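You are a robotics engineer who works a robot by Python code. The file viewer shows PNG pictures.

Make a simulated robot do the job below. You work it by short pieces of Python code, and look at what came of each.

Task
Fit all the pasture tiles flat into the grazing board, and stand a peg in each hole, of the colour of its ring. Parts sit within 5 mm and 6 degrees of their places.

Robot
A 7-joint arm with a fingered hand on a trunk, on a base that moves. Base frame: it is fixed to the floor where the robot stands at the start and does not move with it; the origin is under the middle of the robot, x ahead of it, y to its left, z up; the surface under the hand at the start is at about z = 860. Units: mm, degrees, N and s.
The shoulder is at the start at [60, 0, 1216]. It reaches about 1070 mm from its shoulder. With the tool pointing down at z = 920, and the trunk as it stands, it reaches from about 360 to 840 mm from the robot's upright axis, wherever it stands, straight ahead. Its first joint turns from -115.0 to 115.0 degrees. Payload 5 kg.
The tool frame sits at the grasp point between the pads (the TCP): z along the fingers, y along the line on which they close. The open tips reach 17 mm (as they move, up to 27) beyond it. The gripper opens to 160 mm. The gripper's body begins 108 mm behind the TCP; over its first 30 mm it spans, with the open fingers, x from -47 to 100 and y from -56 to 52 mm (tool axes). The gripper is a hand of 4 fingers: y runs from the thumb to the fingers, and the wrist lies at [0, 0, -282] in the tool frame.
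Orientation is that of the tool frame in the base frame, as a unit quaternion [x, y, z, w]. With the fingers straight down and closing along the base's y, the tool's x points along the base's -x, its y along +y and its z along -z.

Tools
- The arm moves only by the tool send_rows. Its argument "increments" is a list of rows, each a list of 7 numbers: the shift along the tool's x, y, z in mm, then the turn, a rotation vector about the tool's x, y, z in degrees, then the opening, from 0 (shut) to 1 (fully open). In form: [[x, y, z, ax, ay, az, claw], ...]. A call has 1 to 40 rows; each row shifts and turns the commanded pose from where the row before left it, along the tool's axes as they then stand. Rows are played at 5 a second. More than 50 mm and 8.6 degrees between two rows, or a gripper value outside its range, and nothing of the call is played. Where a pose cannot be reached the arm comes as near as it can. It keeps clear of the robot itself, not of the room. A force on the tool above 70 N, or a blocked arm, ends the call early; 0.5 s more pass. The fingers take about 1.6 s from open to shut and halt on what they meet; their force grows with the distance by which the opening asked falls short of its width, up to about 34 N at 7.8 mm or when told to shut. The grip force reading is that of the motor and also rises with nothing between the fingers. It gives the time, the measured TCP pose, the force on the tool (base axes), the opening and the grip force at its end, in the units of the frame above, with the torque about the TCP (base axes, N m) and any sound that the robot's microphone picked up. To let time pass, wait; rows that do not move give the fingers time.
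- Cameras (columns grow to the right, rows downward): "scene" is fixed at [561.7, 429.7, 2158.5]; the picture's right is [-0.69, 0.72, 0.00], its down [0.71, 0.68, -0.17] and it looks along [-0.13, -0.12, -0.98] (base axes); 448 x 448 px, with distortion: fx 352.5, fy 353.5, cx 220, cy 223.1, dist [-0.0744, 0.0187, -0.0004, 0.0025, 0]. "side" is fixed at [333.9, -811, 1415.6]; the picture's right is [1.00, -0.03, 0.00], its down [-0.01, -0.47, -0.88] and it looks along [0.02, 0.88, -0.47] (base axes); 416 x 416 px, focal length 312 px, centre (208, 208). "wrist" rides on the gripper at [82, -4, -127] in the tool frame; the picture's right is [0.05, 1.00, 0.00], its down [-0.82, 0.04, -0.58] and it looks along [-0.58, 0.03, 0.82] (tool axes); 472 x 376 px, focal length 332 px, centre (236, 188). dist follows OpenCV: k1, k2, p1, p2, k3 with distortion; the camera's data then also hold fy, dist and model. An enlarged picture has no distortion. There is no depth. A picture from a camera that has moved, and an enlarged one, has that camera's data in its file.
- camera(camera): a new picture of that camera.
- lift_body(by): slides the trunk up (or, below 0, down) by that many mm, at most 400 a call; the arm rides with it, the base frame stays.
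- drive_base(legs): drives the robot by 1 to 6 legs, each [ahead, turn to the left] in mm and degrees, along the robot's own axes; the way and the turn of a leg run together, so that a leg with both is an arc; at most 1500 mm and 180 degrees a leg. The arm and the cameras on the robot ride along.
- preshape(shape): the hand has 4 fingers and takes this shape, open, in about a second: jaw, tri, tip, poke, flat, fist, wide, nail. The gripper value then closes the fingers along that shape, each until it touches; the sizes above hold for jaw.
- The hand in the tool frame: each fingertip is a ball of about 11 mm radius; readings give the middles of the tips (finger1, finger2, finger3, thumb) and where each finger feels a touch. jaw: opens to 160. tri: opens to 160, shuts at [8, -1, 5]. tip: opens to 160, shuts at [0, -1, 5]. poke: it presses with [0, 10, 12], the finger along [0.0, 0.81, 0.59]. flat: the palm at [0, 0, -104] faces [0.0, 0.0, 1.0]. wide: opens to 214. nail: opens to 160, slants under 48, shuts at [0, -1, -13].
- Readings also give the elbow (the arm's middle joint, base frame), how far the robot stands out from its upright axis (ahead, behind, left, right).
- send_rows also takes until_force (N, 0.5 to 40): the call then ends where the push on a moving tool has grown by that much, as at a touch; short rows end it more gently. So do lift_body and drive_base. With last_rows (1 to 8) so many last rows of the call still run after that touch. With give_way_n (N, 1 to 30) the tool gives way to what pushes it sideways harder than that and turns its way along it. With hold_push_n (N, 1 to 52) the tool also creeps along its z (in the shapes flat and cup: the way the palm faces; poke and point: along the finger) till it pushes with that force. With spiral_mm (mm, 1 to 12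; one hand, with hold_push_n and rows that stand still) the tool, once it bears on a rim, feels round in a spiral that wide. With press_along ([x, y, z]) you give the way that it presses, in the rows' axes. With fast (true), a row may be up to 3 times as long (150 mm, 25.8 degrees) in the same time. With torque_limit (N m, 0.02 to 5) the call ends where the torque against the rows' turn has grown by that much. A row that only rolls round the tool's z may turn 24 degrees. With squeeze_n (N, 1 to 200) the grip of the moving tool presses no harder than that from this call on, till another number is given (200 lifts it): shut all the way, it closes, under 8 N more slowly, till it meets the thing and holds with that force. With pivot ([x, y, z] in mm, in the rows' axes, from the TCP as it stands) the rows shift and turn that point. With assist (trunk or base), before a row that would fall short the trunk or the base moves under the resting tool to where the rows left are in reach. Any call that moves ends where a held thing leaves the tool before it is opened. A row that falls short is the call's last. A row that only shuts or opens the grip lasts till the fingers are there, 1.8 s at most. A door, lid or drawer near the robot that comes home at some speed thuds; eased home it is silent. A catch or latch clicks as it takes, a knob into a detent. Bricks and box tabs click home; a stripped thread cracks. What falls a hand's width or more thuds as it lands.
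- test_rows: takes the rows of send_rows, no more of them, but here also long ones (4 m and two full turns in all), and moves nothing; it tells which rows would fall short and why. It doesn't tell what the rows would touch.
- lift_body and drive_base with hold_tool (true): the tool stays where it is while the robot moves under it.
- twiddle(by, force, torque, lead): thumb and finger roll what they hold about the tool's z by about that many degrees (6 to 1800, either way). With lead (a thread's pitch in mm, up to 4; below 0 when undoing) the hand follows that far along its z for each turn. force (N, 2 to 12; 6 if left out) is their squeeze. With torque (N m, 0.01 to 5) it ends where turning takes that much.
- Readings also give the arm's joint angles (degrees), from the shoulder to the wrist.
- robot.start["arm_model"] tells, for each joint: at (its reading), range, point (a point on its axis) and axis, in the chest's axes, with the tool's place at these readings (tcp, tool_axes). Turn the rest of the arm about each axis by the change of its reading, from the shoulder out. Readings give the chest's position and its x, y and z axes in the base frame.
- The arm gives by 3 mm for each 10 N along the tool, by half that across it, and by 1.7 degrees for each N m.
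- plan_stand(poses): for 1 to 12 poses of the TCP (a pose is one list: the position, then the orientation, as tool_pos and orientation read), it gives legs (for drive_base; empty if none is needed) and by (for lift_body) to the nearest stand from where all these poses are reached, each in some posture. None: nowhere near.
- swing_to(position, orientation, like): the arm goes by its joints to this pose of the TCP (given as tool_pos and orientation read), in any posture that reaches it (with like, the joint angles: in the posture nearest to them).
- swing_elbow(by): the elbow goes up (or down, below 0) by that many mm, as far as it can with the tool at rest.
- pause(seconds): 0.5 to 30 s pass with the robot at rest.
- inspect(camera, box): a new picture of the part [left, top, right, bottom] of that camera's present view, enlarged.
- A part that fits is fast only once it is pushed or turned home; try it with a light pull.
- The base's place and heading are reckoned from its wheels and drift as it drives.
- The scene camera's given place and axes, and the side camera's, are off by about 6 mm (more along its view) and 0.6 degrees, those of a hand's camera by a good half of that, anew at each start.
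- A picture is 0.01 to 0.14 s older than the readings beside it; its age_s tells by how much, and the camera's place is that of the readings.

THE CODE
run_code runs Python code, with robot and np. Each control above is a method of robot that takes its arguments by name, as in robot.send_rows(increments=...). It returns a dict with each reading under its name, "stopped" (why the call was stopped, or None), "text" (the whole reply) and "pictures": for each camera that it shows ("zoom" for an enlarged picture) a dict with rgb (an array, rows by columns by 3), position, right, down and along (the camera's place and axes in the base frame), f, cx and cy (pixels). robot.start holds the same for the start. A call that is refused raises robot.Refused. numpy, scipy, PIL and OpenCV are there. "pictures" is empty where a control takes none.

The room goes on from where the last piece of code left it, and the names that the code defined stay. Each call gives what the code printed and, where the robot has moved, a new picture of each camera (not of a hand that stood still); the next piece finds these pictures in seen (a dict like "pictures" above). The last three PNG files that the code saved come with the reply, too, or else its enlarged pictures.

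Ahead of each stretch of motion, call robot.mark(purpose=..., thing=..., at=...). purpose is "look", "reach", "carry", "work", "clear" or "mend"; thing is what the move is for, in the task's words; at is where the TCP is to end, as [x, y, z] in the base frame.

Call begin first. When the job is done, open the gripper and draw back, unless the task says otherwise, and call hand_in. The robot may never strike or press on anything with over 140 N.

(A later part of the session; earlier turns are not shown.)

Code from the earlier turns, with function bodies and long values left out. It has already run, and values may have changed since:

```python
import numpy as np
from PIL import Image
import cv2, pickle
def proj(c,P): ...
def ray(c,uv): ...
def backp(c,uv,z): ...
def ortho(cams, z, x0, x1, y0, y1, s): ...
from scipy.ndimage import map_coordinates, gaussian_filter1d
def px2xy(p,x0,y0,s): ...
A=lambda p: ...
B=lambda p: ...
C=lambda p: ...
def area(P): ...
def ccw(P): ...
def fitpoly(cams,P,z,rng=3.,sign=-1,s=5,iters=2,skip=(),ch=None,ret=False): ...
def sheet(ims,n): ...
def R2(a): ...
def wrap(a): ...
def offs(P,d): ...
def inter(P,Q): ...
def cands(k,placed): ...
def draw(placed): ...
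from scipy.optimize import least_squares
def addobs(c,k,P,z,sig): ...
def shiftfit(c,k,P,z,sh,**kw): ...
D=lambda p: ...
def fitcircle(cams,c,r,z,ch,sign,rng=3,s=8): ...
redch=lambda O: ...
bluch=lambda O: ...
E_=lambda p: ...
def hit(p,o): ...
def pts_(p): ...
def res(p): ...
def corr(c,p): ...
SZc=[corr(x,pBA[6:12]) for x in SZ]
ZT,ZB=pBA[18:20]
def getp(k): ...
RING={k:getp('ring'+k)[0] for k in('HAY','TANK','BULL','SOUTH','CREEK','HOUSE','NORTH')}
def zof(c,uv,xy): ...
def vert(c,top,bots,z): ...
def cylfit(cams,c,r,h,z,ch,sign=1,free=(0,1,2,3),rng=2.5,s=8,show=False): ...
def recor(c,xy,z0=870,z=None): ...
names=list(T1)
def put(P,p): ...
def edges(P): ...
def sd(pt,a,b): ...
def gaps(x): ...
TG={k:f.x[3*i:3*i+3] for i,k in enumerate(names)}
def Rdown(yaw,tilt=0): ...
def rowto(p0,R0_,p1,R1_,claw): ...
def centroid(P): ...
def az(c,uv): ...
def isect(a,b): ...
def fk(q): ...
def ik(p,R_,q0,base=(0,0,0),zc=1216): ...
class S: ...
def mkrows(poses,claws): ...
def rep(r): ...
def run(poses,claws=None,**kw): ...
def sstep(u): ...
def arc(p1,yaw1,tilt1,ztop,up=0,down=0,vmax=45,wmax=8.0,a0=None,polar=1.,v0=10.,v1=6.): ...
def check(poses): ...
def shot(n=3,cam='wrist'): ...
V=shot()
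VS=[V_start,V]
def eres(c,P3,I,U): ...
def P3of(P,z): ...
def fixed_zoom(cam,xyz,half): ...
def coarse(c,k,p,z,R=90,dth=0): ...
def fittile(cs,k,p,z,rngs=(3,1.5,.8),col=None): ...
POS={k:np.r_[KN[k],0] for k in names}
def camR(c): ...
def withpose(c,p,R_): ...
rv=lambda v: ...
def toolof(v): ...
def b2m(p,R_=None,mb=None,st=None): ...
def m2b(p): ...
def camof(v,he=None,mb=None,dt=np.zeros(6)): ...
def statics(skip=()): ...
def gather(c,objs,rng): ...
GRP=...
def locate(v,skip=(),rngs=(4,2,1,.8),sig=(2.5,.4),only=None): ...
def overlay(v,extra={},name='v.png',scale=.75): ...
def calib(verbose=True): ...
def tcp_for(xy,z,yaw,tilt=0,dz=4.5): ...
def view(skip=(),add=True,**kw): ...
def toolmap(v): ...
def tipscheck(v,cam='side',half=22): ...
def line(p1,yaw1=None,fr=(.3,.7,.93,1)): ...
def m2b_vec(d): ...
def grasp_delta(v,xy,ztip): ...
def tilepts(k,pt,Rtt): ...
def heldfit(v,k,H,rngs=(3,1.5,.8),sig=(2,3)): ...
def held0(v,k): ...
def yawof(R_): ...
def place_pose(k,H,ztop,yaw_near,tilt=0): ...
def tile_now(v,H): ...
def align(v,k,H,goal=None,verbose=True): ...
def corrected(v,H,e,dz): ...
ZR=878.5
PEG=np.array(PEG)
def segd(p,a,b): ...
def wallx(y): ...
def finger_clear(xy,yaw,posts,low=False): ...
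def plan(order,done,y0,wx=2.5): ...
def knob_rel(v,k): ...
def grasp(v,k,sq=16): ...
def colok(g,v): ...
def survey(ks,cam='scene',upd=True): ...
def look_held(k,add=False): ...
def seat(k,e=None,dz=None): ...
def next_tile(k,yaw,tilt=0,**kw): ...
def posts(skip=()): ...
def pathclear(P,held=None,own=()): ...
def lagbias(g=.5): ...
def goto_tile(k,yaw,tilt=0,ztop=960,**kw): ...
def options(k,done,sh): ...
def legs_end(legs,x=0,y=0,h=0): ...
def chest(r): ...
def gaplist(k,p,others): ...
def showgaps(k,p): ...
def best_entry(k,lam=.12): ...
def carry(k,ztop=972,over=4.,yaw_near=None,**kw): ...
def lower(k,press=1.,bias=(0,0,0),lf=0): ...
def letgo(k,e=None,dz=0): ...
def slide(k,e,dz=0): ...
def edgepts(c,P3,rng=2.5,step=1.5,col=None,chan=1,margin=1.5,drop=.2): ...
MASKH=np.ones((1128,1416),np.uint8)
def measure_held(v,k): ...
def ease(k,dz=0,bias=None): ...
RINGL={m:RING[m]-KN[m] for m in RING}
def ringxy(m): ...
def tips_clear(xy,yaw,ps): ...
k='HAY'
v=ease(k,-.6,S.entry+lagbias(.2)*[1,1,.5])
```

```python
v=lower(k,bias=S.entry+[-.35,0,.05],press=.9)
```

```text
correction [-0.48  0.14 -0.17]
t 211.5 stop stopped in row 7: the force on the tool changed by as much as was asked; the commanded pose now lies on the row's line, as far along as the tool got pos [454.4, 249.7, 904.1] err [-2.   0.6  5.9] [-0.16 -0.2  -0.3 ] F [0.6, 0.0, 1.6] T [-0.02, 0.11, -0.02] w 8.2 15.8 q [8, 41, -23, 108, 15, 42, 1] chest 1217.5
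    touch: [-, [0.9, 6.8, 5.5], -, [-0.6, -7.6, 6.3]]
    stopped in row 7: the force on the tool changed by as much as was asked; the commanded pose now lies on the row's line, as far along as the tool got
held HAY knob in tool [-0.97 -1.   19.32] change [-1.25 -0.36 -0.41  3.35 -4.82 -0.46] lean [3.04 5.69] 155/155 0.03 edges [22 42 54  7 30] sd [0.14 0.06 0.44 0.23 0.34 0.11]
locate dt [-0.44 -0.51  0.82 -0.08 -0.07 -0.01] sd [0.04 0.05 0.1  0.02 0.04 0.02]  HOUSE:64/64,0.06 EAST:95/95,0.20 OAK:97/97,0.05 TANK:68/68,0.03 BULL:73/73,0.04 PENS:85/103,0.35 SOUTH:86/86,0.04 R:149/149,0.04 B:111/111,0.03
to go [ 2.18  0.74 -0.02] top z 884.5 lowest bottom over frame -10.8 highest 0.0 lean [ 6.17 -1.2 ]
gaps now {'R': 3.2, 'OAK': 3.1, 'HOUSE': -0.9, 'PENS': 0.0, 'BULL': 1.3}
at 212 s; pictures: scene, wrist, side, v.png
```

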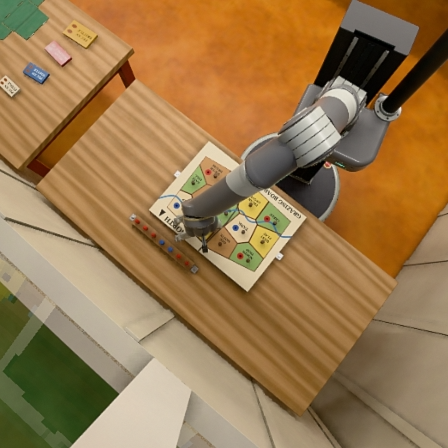

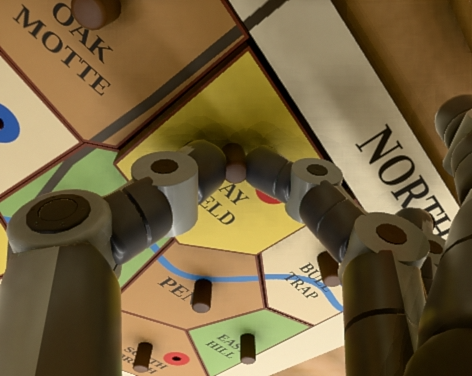

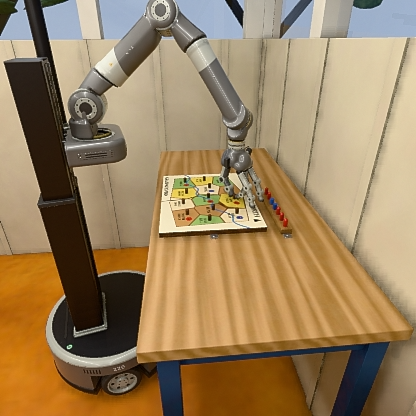

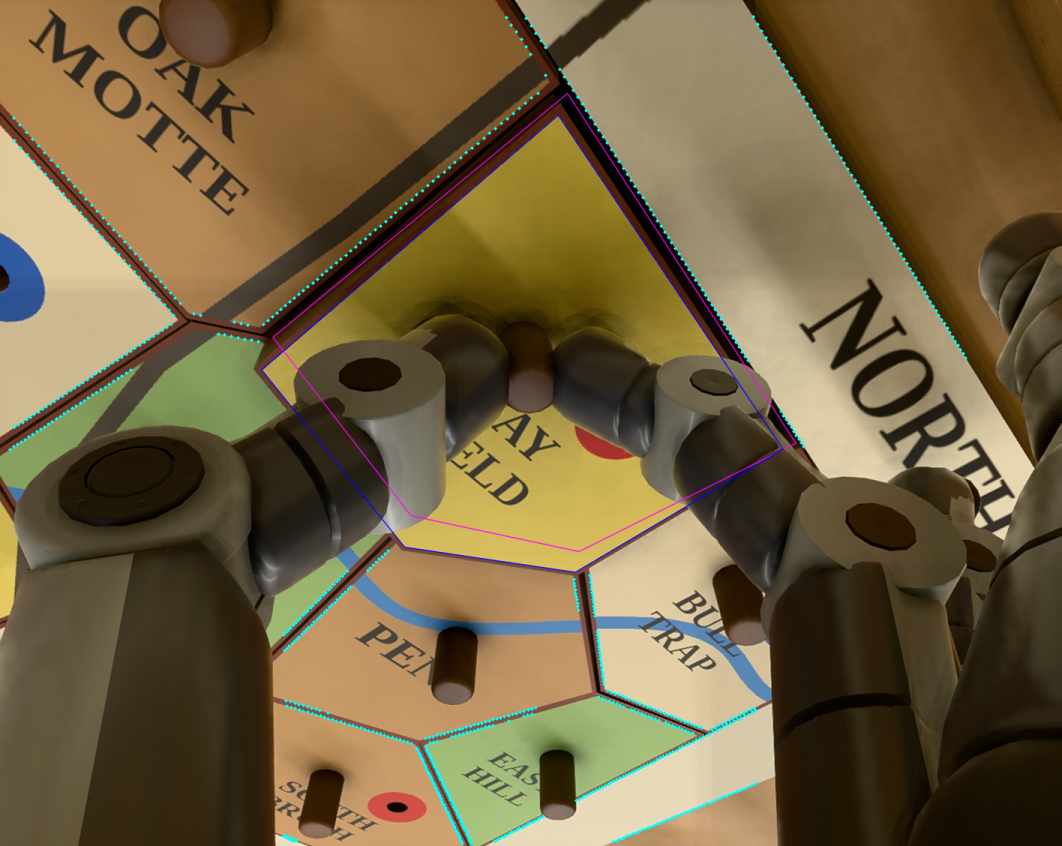

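```python
S.p[2]=903.4
for m in('PENS','EAST','HOUSE'):
    c=dict(v['cam']);c['mask']=MASKH;p,q,sd_=fittile([c],m,POS[m],ZB,rngs=(2,1,.8),col=GRP[m]);print(m,(p-POS[m]).round(2),q,sd_)
    if m!='HOUSE' and q>.3: POS[m]=p
measure_held(v,k)
robot.mark(purpose='mend',thing='HAY FIELD tile',at=[float(x) for x in S.p+[2,0,-5]])
v=slide(k,[2.5,.3,0],.3)
```

```text
PENS [-0.95 -0.56 -0.51] 0.67 0.02
EAST [-0.19 -0.77 -0.45] 0.54 0.02
HOUSE [0.01 0.08 0.11] 0.28 0.02
held HAY knob in tool [-0.99 -0.99 19.41] change [-0.02  0.01  0.09  0.04 -0.07  0.  ] lean [3.11 5.72] 155/155 0.03 edges [22 42 54  7 30] sd [0.14 0.06 0.43 0.23 0.33 0.11]
locate dt [-0.44 -0.53  0.83 -0.07 -0.07 -0.01] sd [0.04 0.05 0.09 0.02 0.04 0.02]  HOUSE:64/64,0.05 EAST:106/106,0.02 OAK:96/96,0.06 TANK:69/69,0.02 BULL:73/73,0.04 PENS:143/143,0.02 SOUTH:86/86,0.04 R:148/148,0.03 B:111/111,0.03
to go [ 2.19  0.77 -0.01] top z 884.4 lowest bottom over frame -10.9 highest 0.1 lean [ 6.24 -1.17]
gaps now {'R': 3.2, 'OAK': 3.1, 'HOUSE': -0.9, 'PENS': 1.3, 'BULL': 1.2}
t 212.9 stop None pos [457.7, 249.9, 904.4] err [-1.2  0.5  0.7] [-0.11 -0.3  -0.3 ] F [-1.6, 0.3, -0.6] T [0.0, -0.01, -0.01] w 8.1 15.5 q [8, 41, -23, 108, 15, 42, 1] chest 1217.6
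    touch: [-, [-0.1, 5.8, 5.7], -, [0.2, -5.8, 3.9]]
held HAY knob in tool [-0.28 -0.94 19.56] change [ 0.71  0.05  0.15 -1.2   2.92  0.15] lean [0.19 4.53] 153/153 0.03 edges [22 42 54  5 30] sd [0.15 0.06 0.45 0.21 0.32 0.12]
locate dt [ 0.55 -0.34  0.38  0.03 -0.07  0.13] sd [0.05 0.05 0.1  0.02 0.04 0.02]  HOUSE:60/60,0.06 EAST:103/103,0.02 OAK:97/97,0.06 TANK:66/66,0.02 BULL:79/79,0.04 PENS:147/147,0.02 SOUTH:80/80,0.04 R:84/84,0.04 B:119/119,0.03
to go [-1.12  0.07  0.03] top z 884.4 lowest bottom over frame -11.0 highest -1.7 lean [ 3.34 -2.62]
gaps now {'R': -0.1, 'OAK': 2.4, 'HOUSE': 2.2, 'PENS': 4.3, 'BULL': 2.1}
at 213 s; pictures: scene, wrist, side, v.png
```

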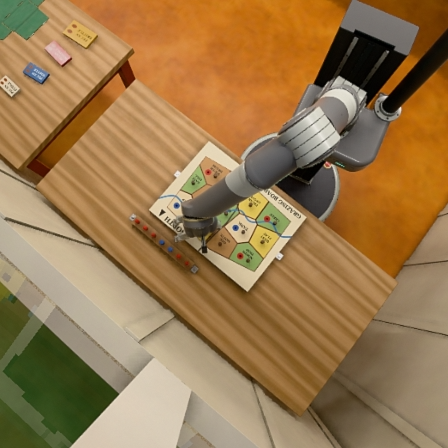

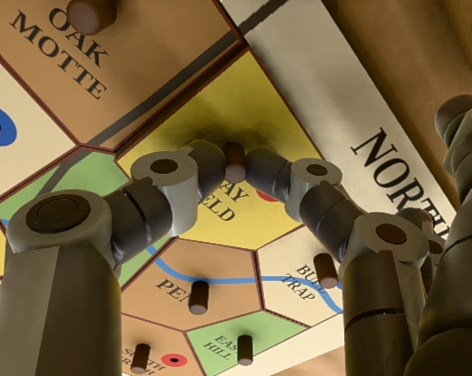

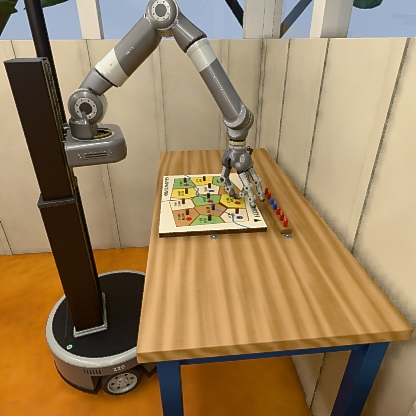

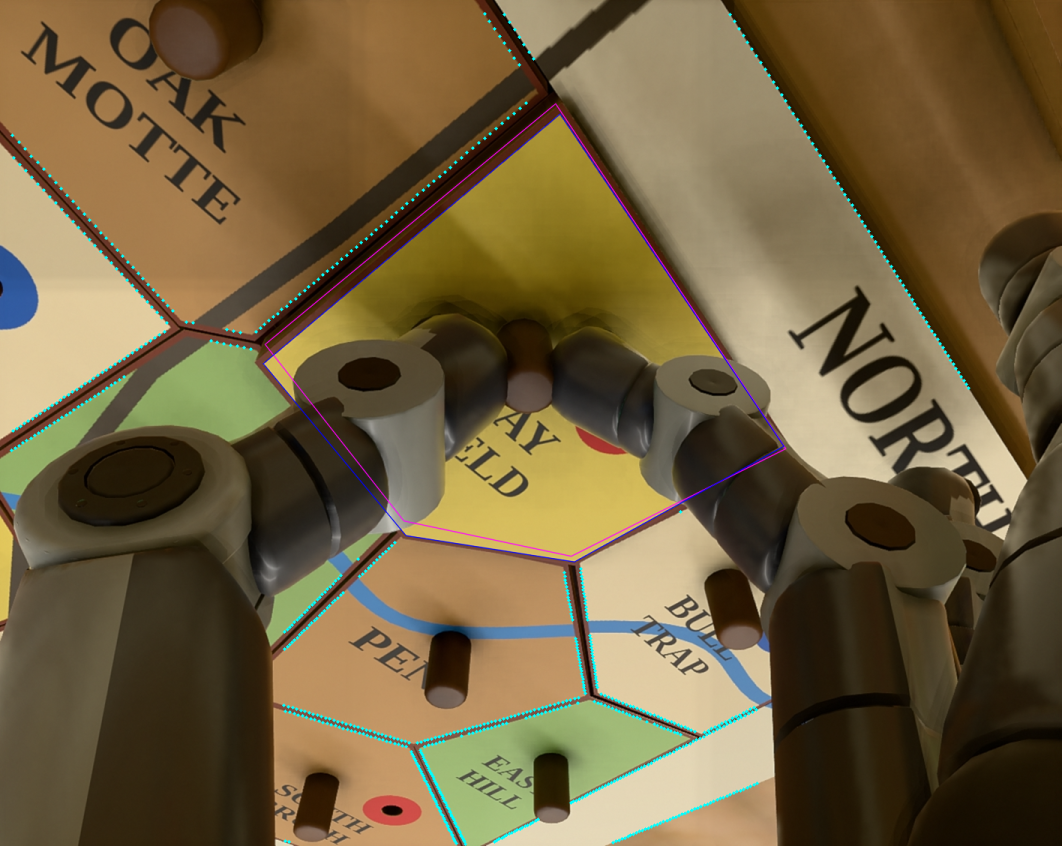

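```python
robot.mark(purpose='carry',thing='HAY FIELD tile',at=[float(x) for x in S.p+[-1.8,.4,-5.3]])
p1,y1=corrected(S.v,S.H,np.array([-1.8,.4,0]),-5.3);r=run(line(p1,y1,fr=(.25,.6,.88,1)),until_force=8);v=look_held(k)
```

```text
t 214.1 stop None pos [456.5, 251.2, 899.7] err [-0.6  1.4  1.3] [-0.16 -0.2  -0.3 ] F [-1.8, 0.1, 0.6] T [-0.03, -0.03, -0.01] w 8.1 16.1 q [8, 42, -22, 108, 15, 41, 1] chest 1217.6
    touch: [-, [-0.5, 6.1, 6.7], -, [-0.2, -5.9, 4.4]]
held HAY knob in tool [-0.39 -0.18 19.45] change [-0.11  0.76 -0.11 -3.65 -0.27 -0.02] lean [0.47 0.89] 150/150 0.03 edges [22 41 54  3 30] sd [0.17 0.07 0.52 0.21 0.36 0.12]
locate dt [ 0.12 -0.78 -0.41 -0.07 -0.07  0.02] sd [0.05 0.05 0.09 0.02 0.04 0.02]  HOUSE:69/69,0.06 EAST:93/93,0.02 OAK:95/95,0.06 TANK:62/62,0.02 BULL:100/100,0.04 PENS:178/178,0.03 SOUTH:71/71,0.03 R:73/73,0.03 B:102/102,0.03
to go [-0.86  0.44  0.01] top z 879.8 lowest bottom over frame -11.0 highest -9.9 lean [0.67 0.04]
gaps now {'R': 0.2, 'OAK': 2.8, 'HOUSE': 2.0, 'PENS': 3.9, 'BULL': 1.7}
at 214 s; pictures: scene, wrist, side, v.png
```

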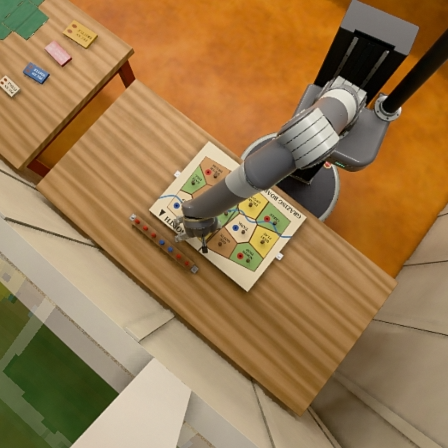

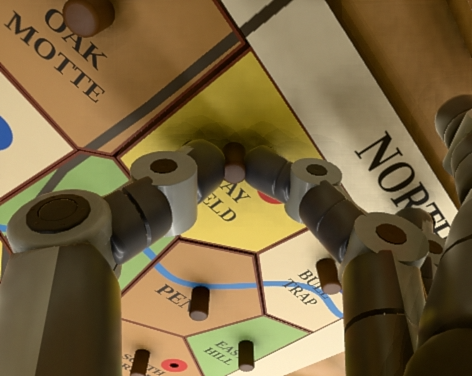

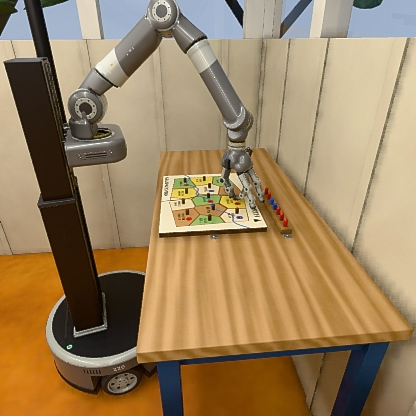

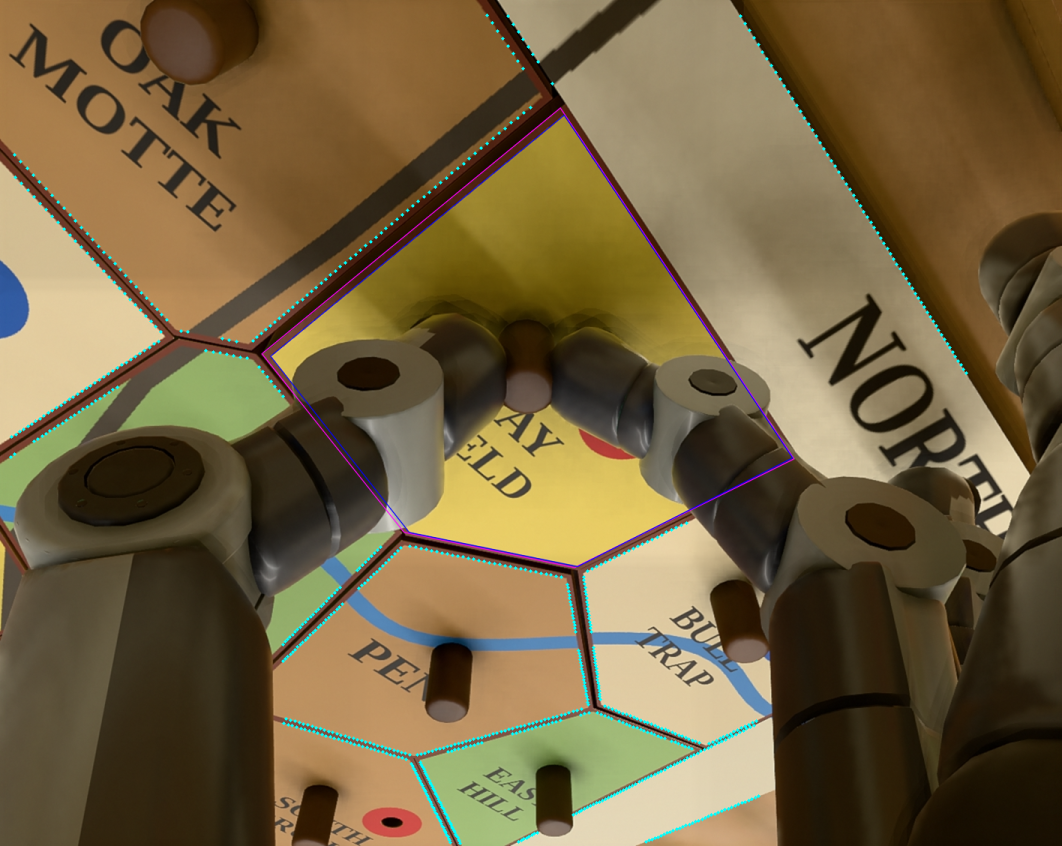

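```python
c=SZc[0]
print('red',[round(zof(c,np.array(p)/2,PEG[0]),1) for p in((522,638),(533,553),(534,531))],'blue',[round(zof(c,np.array(p)/2,PEG[3]),1) for p in((380,398),(385,329))],'radius',np.linalg.norm(c['position']-[*PEG[0],890])/c['f']*60/4,np.linalg.norm(c['position']-[*PEG[3],890])/c['f']*63/4)
hc=fixed_zoom('scene',[*ringxy('SOUTH'),ZB],37)
print('hole',fitcircle([V['cam']] if False else [VS[2]['cam']],put(RINGL['CREEK'][None],[475.13,-214.46,-2.64])[0],4.2,ZT,lambda O:O[...,0],1,rng=1.2))
POS['HAY']=TG['HAY']-S.e
PH={i:(22. if i in(3,4) else 34.) for i in range(7)};PG={i:(16.5 if i in(3,4) else 21.) for i in range(7)}  # height of the peg, height of the pinch
def room(xy,zp,yaw,ps):
    """least room of the fingers to posts (x,y,top,r), pinch middle at height zp"""
    ex=-np.array([np.cos(np.radians(yaw)),np.sin(np.radians(yaw))]);ey=np.array([-np.sin(np.radians(yaw)),np.cos(np.radians(yaw))]);m=40
    bs=[(sx,y,z,11) for sx in(-30,30) for y,z in((96,5),(103,1.5),(110,-3),(117,-8),(123,-13),(108,-14))]+[(0,y,z,r_) for y,z,r_ in((18,6,11),(23,6,11),(-20,4,13),(-26,4,13),(33,-4,11),(42,-14,14),(-36,-5,13),(-45,-14,16))]
    for x,y,z,r_ in bs:
        q=xy+x*ex+y*ey;zz=zp+5-z
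        d=np.hypot(np.maximum(0,np.linalg.norm(ps[:,:2]-q,axis=1)-ps[:,3]),np.maximum(0,zz-ps[:,2]))-r_
        m=min(m,d.min(),wallx(q[1])-q[0]-r_-10)
    return m
KP=np.array([[*POS[m][:2],ZB+20,6.5] for m in names]);RX={m:put(RINGL[m][None],POS[m])[0] for m in RING}
pp=lambda i,xy:[*xy,ZB+PH[i],8 if i in(3,4) else 6.7]
YS=np.arange(-290,-20,5);_c={}
def rooms(xy,zp,ps,key):
    if key not in _c: _c[key]=np.array([room(xy,zp,y,np.array(ps)) for y in YS])
    return _c[key]
def single(site,zp,post,key): return rooms(site,zp,[post],key)
base={m:rooms(RX[m],ZB+(16.5 if m in('TANK','BULL') else 21),KP,('b',m)) for m in RX}
for m in RX: print(m,[(int(y),round(x)) for y,x in zip(YS,base[m]) if x>6 and y%10==0])
for i in range(7): print(i,[(int(y),round(x)) for y,x in zip(YS,rooms(PEG[i],ZR+PG[i],list(KP)+[pp(j,PEG[j]) for j in range(7) if j!=i],('r',i))) if x>6 and y%10==0])
```

```text
red [np.float64(879.4), np.float64(902.7), np.float64(908.6)] blue [np.float64(879.3), np.float64(899.5)] radius 7.274464559461064 8.355465805699907
hole (array([ 493.85567508, -188.32038732]), np.float64(4.185637477433039), np.float64(1.0))
HAY [(-110, 8), (-100, 12), (-90, 15), (-80, 18), (-70, 17), (-60, 14), (-50, 11), (-40, 8)]
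TANK [(-260, 12), (-90, 14), (-60, 8)]
BULL [(-260, 8), (-230, 9), (-110, 8), (-100, 12), (-90, 15), (-80, 18), (-70, 17), (-60, 14), (-50, 11), (-40, 8)]
SOUTH [(-290, 10), (-280, 12), (-270, 13), (-260, 16), (-250, 16), (-240, 13), (-230, 9), (-110, 8), (-100, 12), (-90, 15), (-50, 7)]
CREEK [(-290, 10), (-280, 13), (-270, 16), (-260, 19), (-250, 16), (-240, 12), (-230, 9), (-110, 8), (-60, 13)]
HOUSE [(-260, 9), (-50, 9), (-40, 8)]
NORTH [(-230, 9), (-110, 9), (-100, 12), (-90, 15), (-80, 18), (-70, 17), (-60, 14), (-50, 11), (-40, 8)]
0 [(-290, 19), (-280, 22), (-270, 25), (-260, 23), (-250, 20), (-240, 16), (-230, 13), (-220, 8), (-130, 9), (-120, 14), (-110, 17), (-100, 20), (-90, 24), (-80, 24), (-70, 21), (-60, 18), (-50, 15), (-40, 10)]
1 [(-290, 17), (-280, 18), (-270, 20), (-260, 23), (-250, 20), (-240, 16), (-230, 13), (-220, 8), (-130, 9), (-120, 14), (-110, 17), (-100, 20), (-90, 24), (-80, 23), (-70, 20), (-60, 16), (-50, 13), (-40, 8)]
2 [(-290, 10), (-280, 16), (-270, 16), (-260, 10), (-250, 18), (-240, 15), (-230, 11), (-220, 7), (-130, 8), (-120, 12), (-110, 16), (-100, 19), (-90, 22), (-80, 23), (-70, 20), (-60, 16), (-50, 13), (-40, 8)]
3 [(-290, 17), (-280, 11), (-270, 6), (-260, 19), (-250, 8), (-240, 8), (-230, 12), (-220, 7), (-130, 8), (-120, 12), (-110, 16), (-100, 19), (-90, 23), (-80, 23), (-70, 19), (-60, 16), (-50, 12), (-40, 8)]
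4 [(-290, 10), (-280, 11), (-260, 13), (-250, 18), (-240, 17), (-230, 13), (-220, 9), (-130, 9), (-120, 14), (-110, 17), (-100, 21), (-90, 24), (-80, 22), (-70, 19), (-60, 15), (-50, 12), (-40, 7)]
5 [(-290, 7), (-270, 14), (-260, 7), (-240, 15), (-230, 13), (-220, 8), (-130, 9), (-120, 14), (-110, 17), (-100, 21), (-90, 24), (-80, 22), (-70, 19), (-60, 15), (-50, 12), (-40, 7)]
6 [(-290, 14), (-280, 12), (-260, 7), (-250, 20), (-240, 6), (-230, 8), (-220, 10), (-130, 12), (-120, 16), (-110, 19), (-100, 22), (-90, 25), (-80, 23), (-70, 20), (-60, 16), (-50, 13), (-40, 8)]
at 214 s; pictures: 943_zoom.png
```

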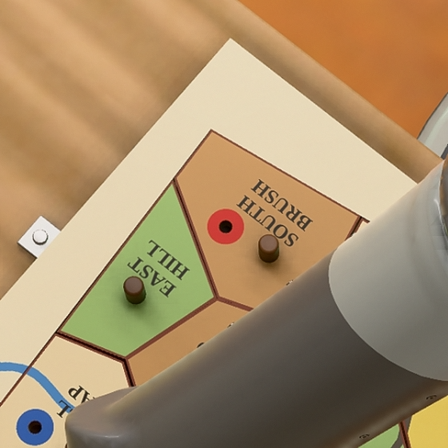

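```python
ZR=879.3;PH={i:(20.5 if i in(3,4) else 28.) for i in range(7)};PG={i:(14.8 if i in(3,4) else 17.) for i in range(7)}
PR={i:(8.3 if i in(3,4) else 7.) for i in range(7)};pp=lambda i,xy:[*xy,ZB+PH[i],PR[i]]
YS=np.arange(-135,-30,3);_c={};isb=lambda m:m in('TANK','BULL')
hz=lambda m:ZB+(14.8 if isb(m) else 17)
def hole_room(m,rack,filled):
    x=rooms(RX[m],hz(m),KP,('b',m))
    for j in rack: x=np.minimum(x,single(RX[m],hz(m),pp(j,PEG[j]),('hr',m,j)))
    for f_ in filled: x=np.minimum(x,single(RX[m],hz(m),pp(3 if isb(f_) else 0,RX[f_]),('hf',m,f_)))
    return x
def rack_room(i,rack):
    x=rooms(PEG[i],ZR+PG[i],KP,('rb',i))
    for j in rack: x=np.minimum(x,single(PEG[i],ZR+PG[i],pp(j,PEG[j]),('rr',i,j)))
    return x
pen=lambda x:np.where(x<6,1e4,8*np.maximum(0,14-x))
states={(frozenset(range(7)),frozenset(),None):(0,S.yaw,[])}
for step in range(7):
    new={}
    for (rack,filled,last),(cost,yaw,seq) in states.items():
        xy=POS['HAY'][:2] if last is None else RX[last]
        for i in rack:
            r2=rack-{i};rr=rack_room(i,r2)
            for m in RX:
                if m in filled or isb(m)!=(i in(3,4)): continue
                hr=hole_room(m,r2,filled)
                C_=pen(rr)[:,None]+pen(hr)[None]+.4*abs(YS-yaw)[:,None]+.6*abs(YS[:,None]-YS[None]);a,b=np.unravel_index(C_.argmin(),C_.shape)
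                c_=cost+C_[a,b]+.3*(np.linalg.norm(xy-PEG[i])+np.linalg.norm(PEG[i]-RX[m]));key=(r2,filled|{m},m)
                if key not in new or c_<new[key][0]: new[key]=(c_,YS[b],seq+[(i,int(YS[a]),round(rr[a]),m,int(YS[b]),round(hr[b]))])
    states=new
best=sorted(states.values(),key=lambda s:s[0])
for b in best[:3]: print(round(b[0]),b[2])
PLAN=best[0][2]
```

```text
1020 [(4, -90, 24, 'TANK', -90, 14), (6, -90, 25, 'NORTH', -90, 15), (5, -84, 29, 'HOUSE', -84, 12), (1, -81, 23, 'HAY', -81, 16), (3, -81, 23, 'BULL', -81, 14), (0, -90, 28, 'SOUTH', -90, 15), (2, -60, 29, 'CREEK', -60, 13)]
1047 [(4, -90, 24, 'TANK', -90, 14), (5, -90, 24, 'NORTH', -90, 15), (6, -60, 29, 'CREEK', -60, 13), (2, -84, 24, 'HOUSE', -84, 12), (1, -81, 23, 'HAY', -81, 16), (3, -81, 27, 'BULL', -81, 18), (0, -90, 28, 'SOUTH', -90, 15)]
1063 [(4, -90, 24, 'TANK', -90, 14), (5, -84, 25, 'HOUSE', -84, 12), (0, -90, 23, 'SOUTH', -90, 15), (2, -60, 16, 'HAY', -60, 14), (3, -63, 28, 'BULL', -63, 15), (1, -60, 29, 'CREEK', -60, 13), (6, -60, 29, 'NORTH', -60, 14)]
at 214 s; pictures: none, as the robot has not moved
```

```python
PEGP={i:np.r_[PEG[i],ZR+PH[i]+1] for i in range(7)};PNAME=lambda i:'blue peg' if i in(3,4) else 'red peg'
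def goto_peg(i,yaw,own,ztop=945):
    p1=tcp_for(PEG[i],ZR+PH[i]+17,yaw,0,dz=5);P=arc(p1,yaw,0,ztop,up=24,down=3,polar=0)
    if pathclear(P,own=own+[i])<4 or not check(P): return None
    robot.mark(purpose='reach',thing=PNAME(i),at=[float(x) for x in tcp_for(PEG[i],ZR+PG[i],yaw,0,dz=5)])
    op=(2*PR[i]+10)/160;run(P,[S.claw]*3+[op]*(len(P)-3))
    v=view();return v
def peg_in_rack(v,i):
    q,g,im=cylfit([v['cam']],PEG[i],PR[i],20 if i in(3,4) else 23,ZR,(lambda O:O[...,0]) if i in(3,4) else (lambda O:O[...,1]),free=(0,1,2),rng=3)
    p,Rt=toolmap(v);print('peg',q.round(2),round(g,2),'off map',(q[:2]-PEG[i]).round(2),'in tool',Rt.inv().apply(np.r_[q[:2],ZR]-p).round(2));S.pegxy=q[:2];S.pegq=g
    overlay(v);Image.fromarray(im).save('c.png')
letgo(k,np.array([-1.2,.2,0]),-.4)
i,yp,_,m,yh,_=PLAN[0]
v=goto_peg(i,yp,['HAY']);peg_in_rack(v,i)
```

```text
t 216.0 stop None pos [454.2, 249.2, 898.7] err [-1.7 -0.8  0.7] [-0.06 -0.15 -0.3 ] F [-0.1, 0.0, -0.4] T [-0.01, 0.01, 0.0] w 16.8 0.2 q [9, 42, -22, 108, 16, 41, 1] chest 1217.6
room {'outer': (13.3, 0), 'tips': (25.1, 10), 'wall': (37.6, 10)}
11 rows: every row is in reach
t 218.7 stop None pos [590.9, 215.6, 924.0] err [-0.1  0.4  1.1] [-0.32 -0.   -0.4 ] F [-0.8, -0.7, 0.2] T [0.0, -0.02, 0.0] w 25.4 0.1 q [19, 53, -14, 77, -2, 60, -34] chest 1217.6
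locate dt [ 1.62 -0.29  0.61  0.05  0.03  0.05] sd [0.16 0.2  0.65 0.14 0.22 0.07]  HAY:85/85,0.06 BULL:30/30,0.04 R:69/69,0.01 B:117/117,0.03
cam-based tool - cmd [-2.45  0.78  1.27] [-0.4  -0.31 -0.48]
peg [592.96 213.74   7.72  20.  ] 0.87 off map [0.11 0.43] in tool [ 0.81 -0.26 44.37]
at 219 s; pictures: scene, wrist, side, v.png, c.png
```

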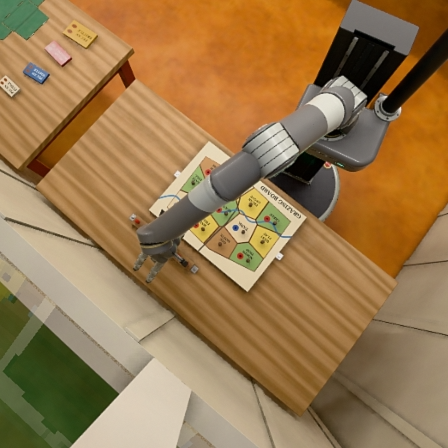

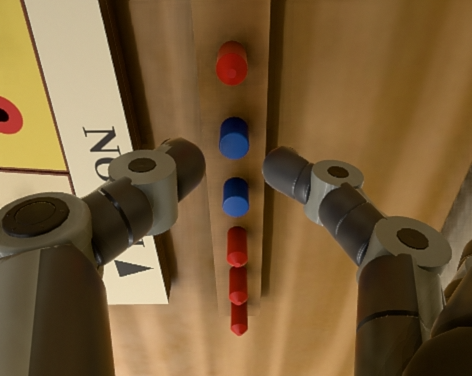

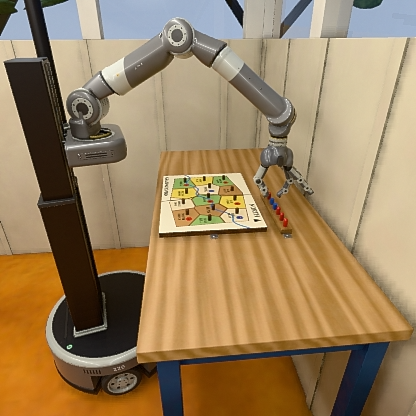

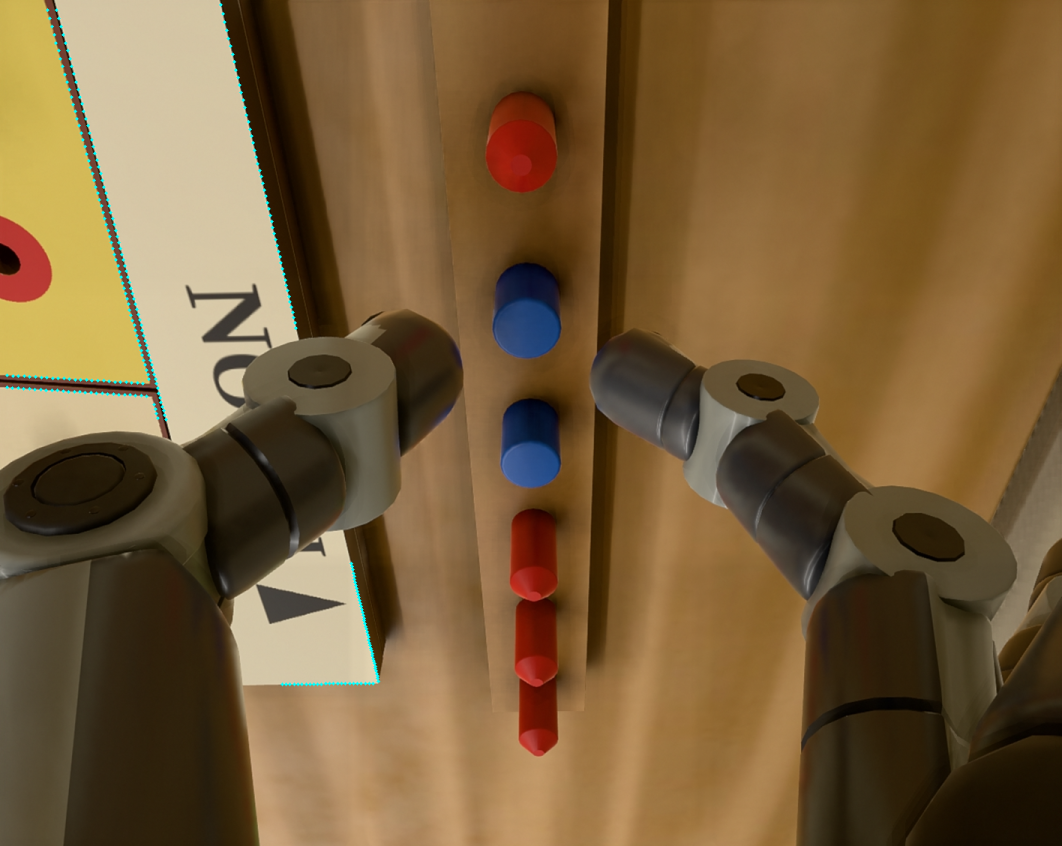

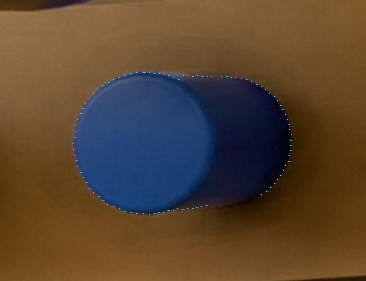

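```python
survey(names)
PR={j:(7.9 if j in(3,4) else 6.7) for j in range(7)}
def grasp_peg(v,i,sq=12):
    d=grasp_delta(v,S.pegxy,ZR+PG[i]);print('delta',d.round(2))
    P=[(np.r_[S.p[:2]+d[:2]*a,S.p[2]+d[2]*b],S.yaw,S.tilt) for a,b in((.6,.2),(1,.55),(1,.88),(1,1))]
    return run(P+[P[-1]],[S.claw]*4+[0],squeeze_n=sq)
def carry_peg(i,m,yaw,over=15,ztop=955):
    xy=put(RINGL[m][None],POS[m])[0];p1=tcp_for(xy,ZB+PG[i]+over,yaw,0,dz=5)
    P=arc(p1,yaw,0,ztop,up=24,down=14,polar=0,v0=4)
    if pathclear(P,held=i)<4 or not check(P): return None
    robot.mark(purpose='carry',thing=PNAME(i),at=[float(x) for x in p1-[0,0,over]]);return run(P)
r=grasp_peg(v,i)
if r['grip_force']>8:
    r=carry_peg(i,m,yh)
    v=shot();v['stand']=S.stand;v['mask']=MASKH;locate(v);S.v=v;overlay(v)
    z=robot.inspect(camera='wrist',box=[195,110,274,173])['pictures']['zoom'];Image.fromarray(cv2.resize(z['rgb'],None,fx=2,fy=2,interpolation=cv2.INTER_CUBIC)).save('c.png')
```

```text
WEST moved [-0.  0. -0.] off place [-0.04  0.12  0.08] 0.91 0.05
  PECAN moved [0.   0.01 0.  ] off place [-0.26 -0.37 -0.02] 0.86 0.05
  NORTH moved [ 0.  0. -0.] off place [-0.15 -0.27 -0.17] 0.97 0.05
  CREEK moved [-0.  0. -0.] off place [-0.43  0.5  -0.34] 0.92 0.04
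  HOUSE moved [-0.06 -0.06  0.06] off place [ 0.16 -0.52  0.4 ] 0.42 0.06
  EAST moved [-0.09  0.02  0.03] off place [-1.11 -0.25  0.4 ] 0.66 0.05
  OAK moved [-0.    0.01  0.  ] off place [-0.75  0.71  0.04] 0.93 0.04
  TANK moved [-0. -0.  0.] off place [-0.47 -0.69  0.1 ] 0.92 0.06
  HAY moved [0.16 0.15 0.15] off place [ 0.31 -0.18  0.14] 0.57 0.04
  BULL moved [ 0.03 -0.06 -0.04] off place [-0.16 -0.56 -0.35] 0.32 0.04
  HORSE moved [0.11 0.03 0.09] off place [-0.12 -0.18  0.04] 0.21 0.07
  PENS moved [0. 0. 0.] off place [-1.43 -1.16  0.15] 0 9
  SOUTH moved [-0.11 -0.05  0.11] off place [-0.82 -0.63  0.02] 0.43 0.06
delta [  0.92  -0.03 -24.57]
t 220.9 stop None pos [591.2, 215.5, 898.7] err [-0.8  0.3  0.3] [-0.32 -0.16 -0.24] F [-0.1, -0.9, -0.3] T [0.04, 0.02, 0.01] w 12.7 12.0 q [19, 55, -13, 76, -2, 58, -33] chest 1217.5
    touch: [-, [0.8, 6.2, 6.2], -, [1.0, -7.5, 4.1]]
room {'outer': (14.7, 11), 'wall': (36.7, 1), 'tips': (16.7, 11)}
12 rows: every row is in reach
t 223.7 stop None pos [368.0, 332.1, 915.1] err [-1.4  1.5 -0.1] [-0.08 -0.08 -0.4 ] F [-0.2, -0.1, 0.2] T [-0.01, -0.02, 0.02] w 12.9 11.8 q [7, 30, -12, 125, 6, 30, -19] chest 1217.6
    touch: [-, [0.7, 8.6, 5.5], -, [1.0, -7.7, 4.1]]
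locate dt [-1.39 -0.88 -0.7  -0.03 -0.01 -0.  ] sd [0.05 0.04 0.06 0.02 0.03 0.01]  WEST:24/24,0.03 PECAN:52/52,0.08 NORTH:64/64,0.04 CREEK:38/38,0.05 HOUSE:109/109,0.07 EAST:61/61,0.05 OAK:111/111,0.06 TANK:123/123,0.05 HAY:86/86,0.05 BULL:120/120,0.04 HORSE:27/27,0.05 PENS:201/201,0.03 SOUTH:92/92,0.04 R:120/120,0.07
at 224 s; pictures: scene, wrist, side, v.png, c.png
```

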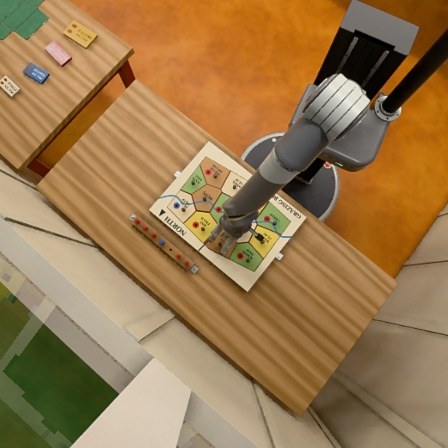

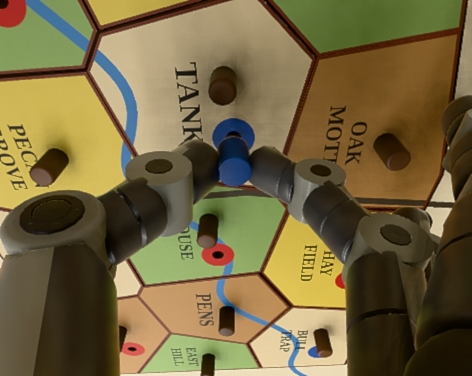

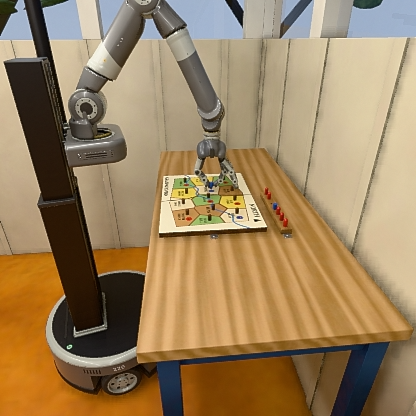

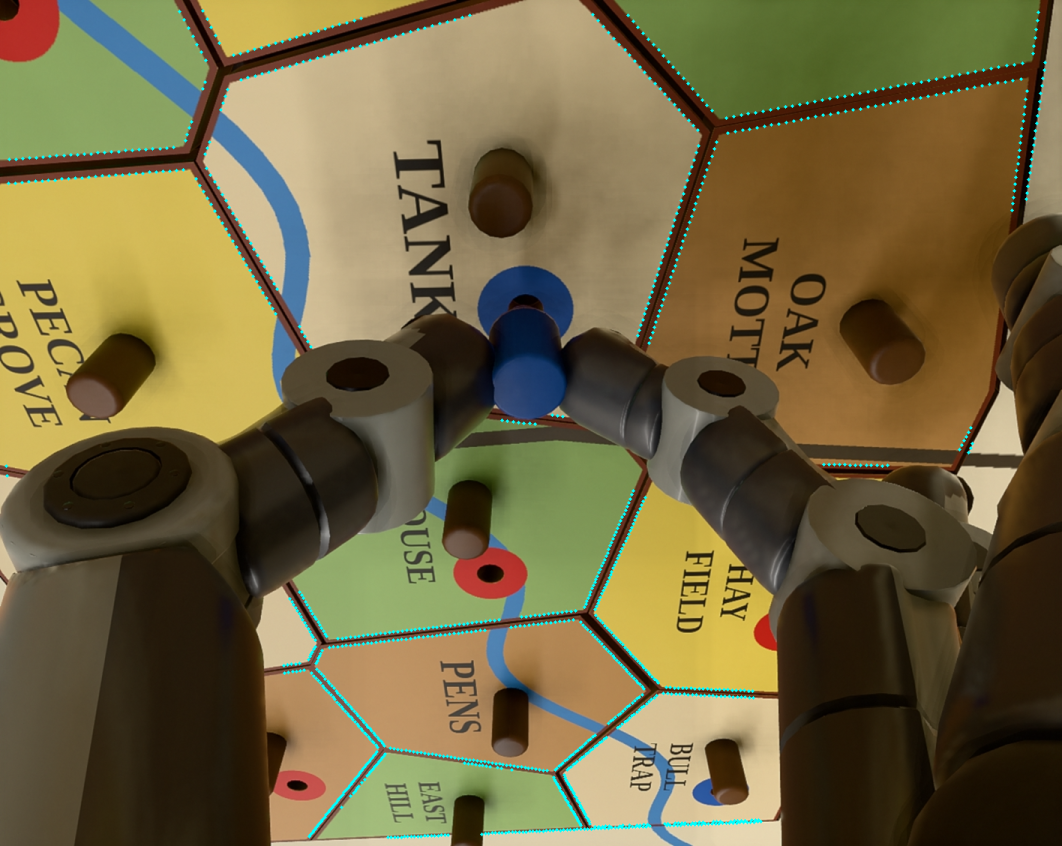

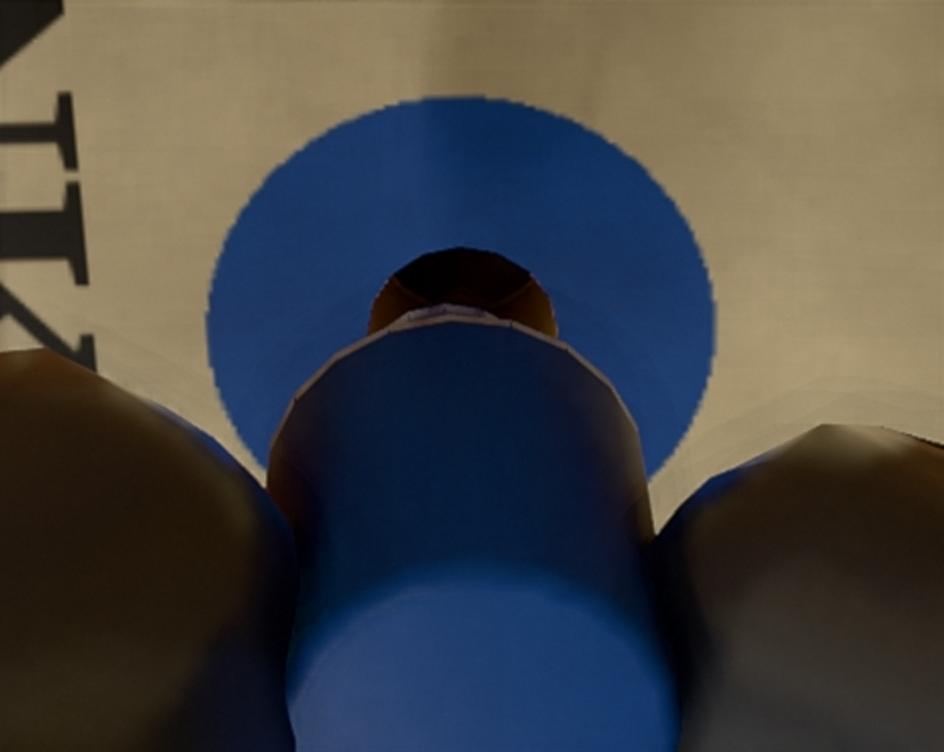

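```python
xy=put(RINGL[m][None],POS[m])[0]
c=fixed_zoom('side',[*xy,893],12);im=cv2.resize(c['rgb'],None,fx=2,fy=2,interpolation=cv2.INTER_CUBIC)
p,Rt=toolmap(v)
for zz in range(880,920,5):
    u=proj(c,[*xy,zz-.7])*2;cv2.circle(im,(int(u[0]),int(u[1])),2,(255,255,0),-1);cv2.putText(im,str(zz-880),(int(u[0])+130,int(u[1])+4),0,.5,(255,255,0),1)
print(c['f']*2/np.linalg.norm(c['position']-[*xy,890]),p)
Image.fromarray(im).save('c.png')
```

```text
7.9372639626377275 [372.27736522 330.45398856 914.92895645]
at 224 s; pictures: c.png
```

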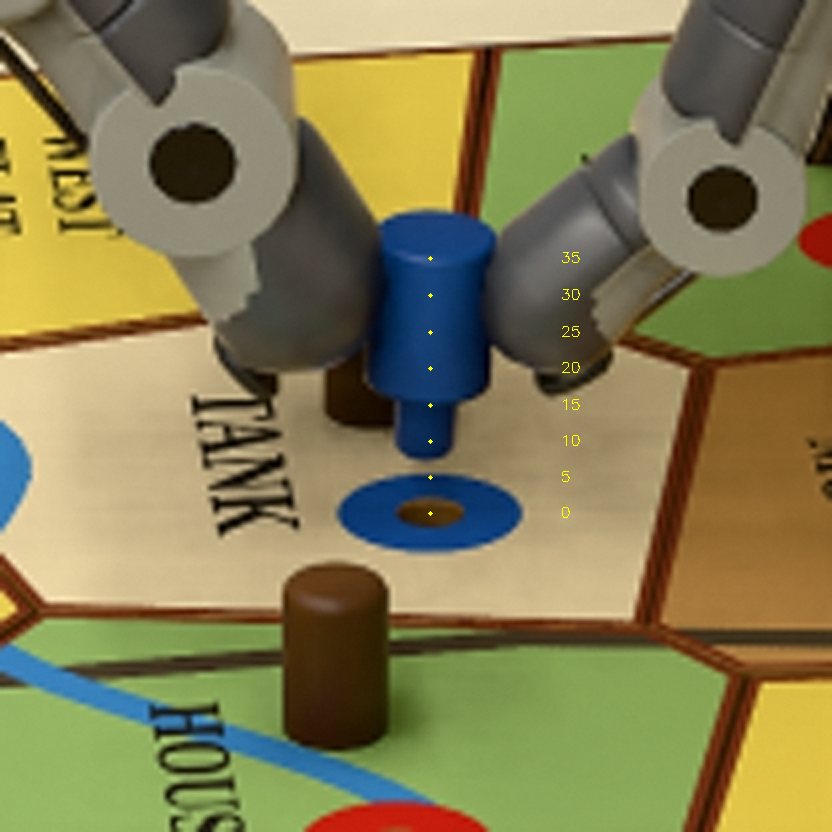

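```python
def peg_shape(i,d=None):
    d=DIM['b' if i in(3,4) else 'r'] if d is None else d;return d
DIM={'b':dict(r=7.9,h=19.5,rp=3.65,lp=9.7),'r':dict(r=6.7,h=23.,rp=3.65,lp=9.7,hc=29.5,rc=1.8)}
def peg_rings(x,d):
    """x: pin tip (3), lean (2, degrees). circles as (height over the tip, radius)"""
    a=np.array([np.tan(np.radians(x[3])),np.tan(np.radians(x[4])),1]);a/=np.linalg.norm(a);u=np.cross([0,1,0],a);u/=np.linalg.norm(u);w=np.cross(a,u)
    th=np.radians(np.arange(0,360,3));ring=lambda h,r_:x[:3]+h*a+r_*(np.cos(th)[:,None]*u+np.sin(th)[:,None]*w)
    pin=np.vstack([ring(0,d['rp']-.6),ring(.7,d['rp']),ring(d['lp'],d['rp'])])
    body=[ring(d['lp'],d['r']),ring(d['lp']+d['h']-.6,d['r'])]+([ring(d['lp']+d['hc'],d['rc'])] if 'hc' in d else [ring(d['lp']+d['h'],d['r']-.6)])
    return pin,np.vstack(body)
def peg_sil(c,x,d):
    out=[]
    for P3 in peg_rings(x,d):
        uv=proj(c,P3).astype(np.float32);out.append((P3,uv,cv2.convexHull(uv,returnPoints=False)[:,0]))
    return out
def peg_edges(c,x,d,rng,occl=()):
    (pp_,uvp,hp),(pb,uvb,hb)=peg_sil(c,x,d);s=c['f']/((x[:3]-c['position'])@c['along']);img=cv2.GaussianBlur(c['rgb'],(0,0),.8).astype(np.float32);E=[]
    for part,(uv,h) in enumerate(((uvp,hp),(uvb,hb))):
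        Q=uv[h].astype(float);Q=np.vstack([Q,Q[0]]);L=np.r_[0,np.cumsum(np.linalg.norm(np.diff(Q,axis=0),axis=1))];t=np.arange(0,L[-1],.4*s)
        f=lambda t:np.stack([np.interp(t%L[-1],L,Q[:,0]),np.interp(t%L[-1],L,Q[:,1])],1);B_=f(t);T_=f(t+.3*s)-f(t-.3*s);N=np.c_[T_[:,1],-T_[:,0]];N/=np.linalg.norm(N,axis=1)[:,None]
        N*=np.sign(((B_-Q.mean(0))*N).sum(1))[:,None];oth=(uvb[hb],uvp[hp])[part]
        for b,n in zip(B_,N):
            if cv2.pointPolygonTest(oth,(float(b[0]),float(b[1])),True)>-.3*s: continue
            if any(np.linalg.norm(b-o[0])<o[1] for o in occl): continue
            ds=np.arange(-rng-.8,rng+.8,.04)*s;U=(b+ds[:,None]*n-.5).astype(np.float32)
            if U.min()<1 or U[:,0].max()>img.shape[1]-2 or U[:,1].max()>img.shape[0]-2: continue
            v_=cv2.remap(img,U[None,:,0],U[None,:,1],cv2.INTER_LINEAR)[0];g=np.linalg.norm(gaussian_filter1d(v_,2,axis=0,order=1,mode='nearest'),axis=1)
            vi=np.roll(v_,16,axis=0);ins=(vi[:,0]>2.2*vi[:,1]) if 'hc' in d else (vi[:,2]>1.5*vi[:,0])
            g=np.where(ins&(abs(ds)<=rng*s),g,0);j=g.argmax()
            if g[j]>.8: E.append((part,b+ds[j]*n))
    return E,s
def peg_res(c,x,d,E,s):
    sil=peg_sil(c,x,d);return np.array([cv2.pointPolygonTest(sil[p_][1][sil[p_][2]]*50,(float(u[0]*50),float(u[1]*50)),True)/50/s for p_,u in E])
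def peg_fit(cs,x0,d,tipsW,rngs=(2,1,.6,.5),sig=(3,3,3,4,4),freedim=()):
    x=np.array(x0,float);d=dict(d);n=len(freedim)
    occ=[[(proj(c,q),(r_+.6)*c['f']/((q-c['position'])@c['along'])) for q,r_ in tipsW] for c in cs]
    for rng in rngs:
        EE=[peg_edges(c,x,d,rng,o) for c,o in zip(cs,occ)];fs=max(.12,rng/5);xb=np.r_[x,[d[k_] for k_ in freedim]]
        def rs(y):
            y=y+xb;dd={**d,**dict(zip(freedim,y[5:]))};e=np.concatenate([peg_res(c,y[:5],dd,*E) for c,E in zip(cs,EE)])
            return np.r_[np.sign(e)*np.sqrt(np.log1p((e/fs)**2))*fs/.12*.4,(y[:5]-x0)/sig,(y[5:]-xb[5:])/1]
        jac=lambda y:np.stack([(rs(y+h_)-rs(y-h_))/.04 for h_ in np.eye(5+n)*.02],1)
        f=least_squares(rs,np.zeros(5+n),jac=jac,max_nfev=25);y=f.x+xb;x=y[:5];d.update(zip(freedim,y[5:]))
    ims=[];msg=''
    for c,(E,s) in zip(cs,EE):
        im=cv2.resize(c['rgb'],None,fx=1.5,fy=1.5,interpolation=cv2.INTER_CUBIC);e=peg_res(c,x,d,E,s);msg+=f' {(abs(e)<.3).sum()}/{len(e)}'
        for P3,uv,h in peg_sil(c,x,d): cv2.polylines(im,[np.int32(uv[h]*1.5*16-8)],True,(0,255,0),1,cv2.LINE_AA,4)
        for _,u in E: cv2.circle(im,(int(u[0]*1.5),int(u[1]*1.5)),1,(255,255,0),-1)
        ims.append(im)
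    print('peg fit',x.round(2),'sd',np.sqrt(np.diag(np.linalg.inv(f.jac.T@f.jac))).round(2),msg,{k_:round(d[k_],2) for k_ in freedim})
    return x,d,ims
def wrist_zoom(v,box=(178,112,296,206)):
    z=robot.inspect(camera='wrist',box=list(box))['pictures']['zoom'];return withpose(z,v['cam']['position'],camR(v['cam']))
def ring_here(v,m):
    xy=put(RINGL[m][None],POS[m])[0];c=dict(v['cam']);c['mask']=MASKH
    p_,q,_=fittile([c],m,POS[m],ZB,rngs=(1.2,.8),col=GRP[m]);xy=put(RINGL[m][None],p_)[0]
    cc,r_,q2=fitcircle([v['cam']],xy,11.55,ZB,bluch if isb(m) else redch,1,rng=1.);print('ring by outline',xy.round(2),'by ring',cc.round(2),round(r_,2),round(q2,2));return xy
def side_zoom(m,xy):
    c=fixed_zoom('side',[*xy,897],12)
    cc,r_,q=fitcircle([c],xy,11.55,ZB,bluch if isb(m) else redch,1,rng=1.5);print('ring in side view off by',(cc-xy).round(2),round(r_,2),round(q,2))
    if q>.5 and np.linalg.norm(cc-xy)<1.2: c['position']=c['position']-np.r_[cc-xy,0]
    return c
def tipsW(v):
    p,Rt=toolmap(v);t=v['read']['fingertips'];return [(p+Rt.apply(t[1]),11.3),(p+Rt.apply(t[3]),13)]
xy=ring_here(v,m);cs=[wrist_zoom(v),side_zoom(m,xy)]
x,d,ims=peg_fit(cs,np.r_[xy+[-.7,0],ZB+9,2.5,0],DIM['b'],tipsW(v),freedim=('r','h','rp','lp'));print('tip off hole',(x[:3]-[*xy,ZB]).round(2))
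Image.fromarray(sheet(ims,2)).save('c.png')
```

```text
ring by outline [371.98 330.18] by ring [371.94 330.22] 11.56 0.73
ring in side view off by [-0.05 -0.02] 11.56 0.97
peg fit [371.33 331.62 887.45   2.64   0.96] sd [0.08 0.14 0.12 0.36 0.45 0.07 0.17 0.08 0.16]  61/65 109/123 {'r': np.float64(7.82), 'h': np.float64(20.03), 'rp': np.float64(3.67), 'lp': np.float64(9.53)}
tip off hole [-0.65  1.44  8.11]
at 224 s; pictures: c.png
```

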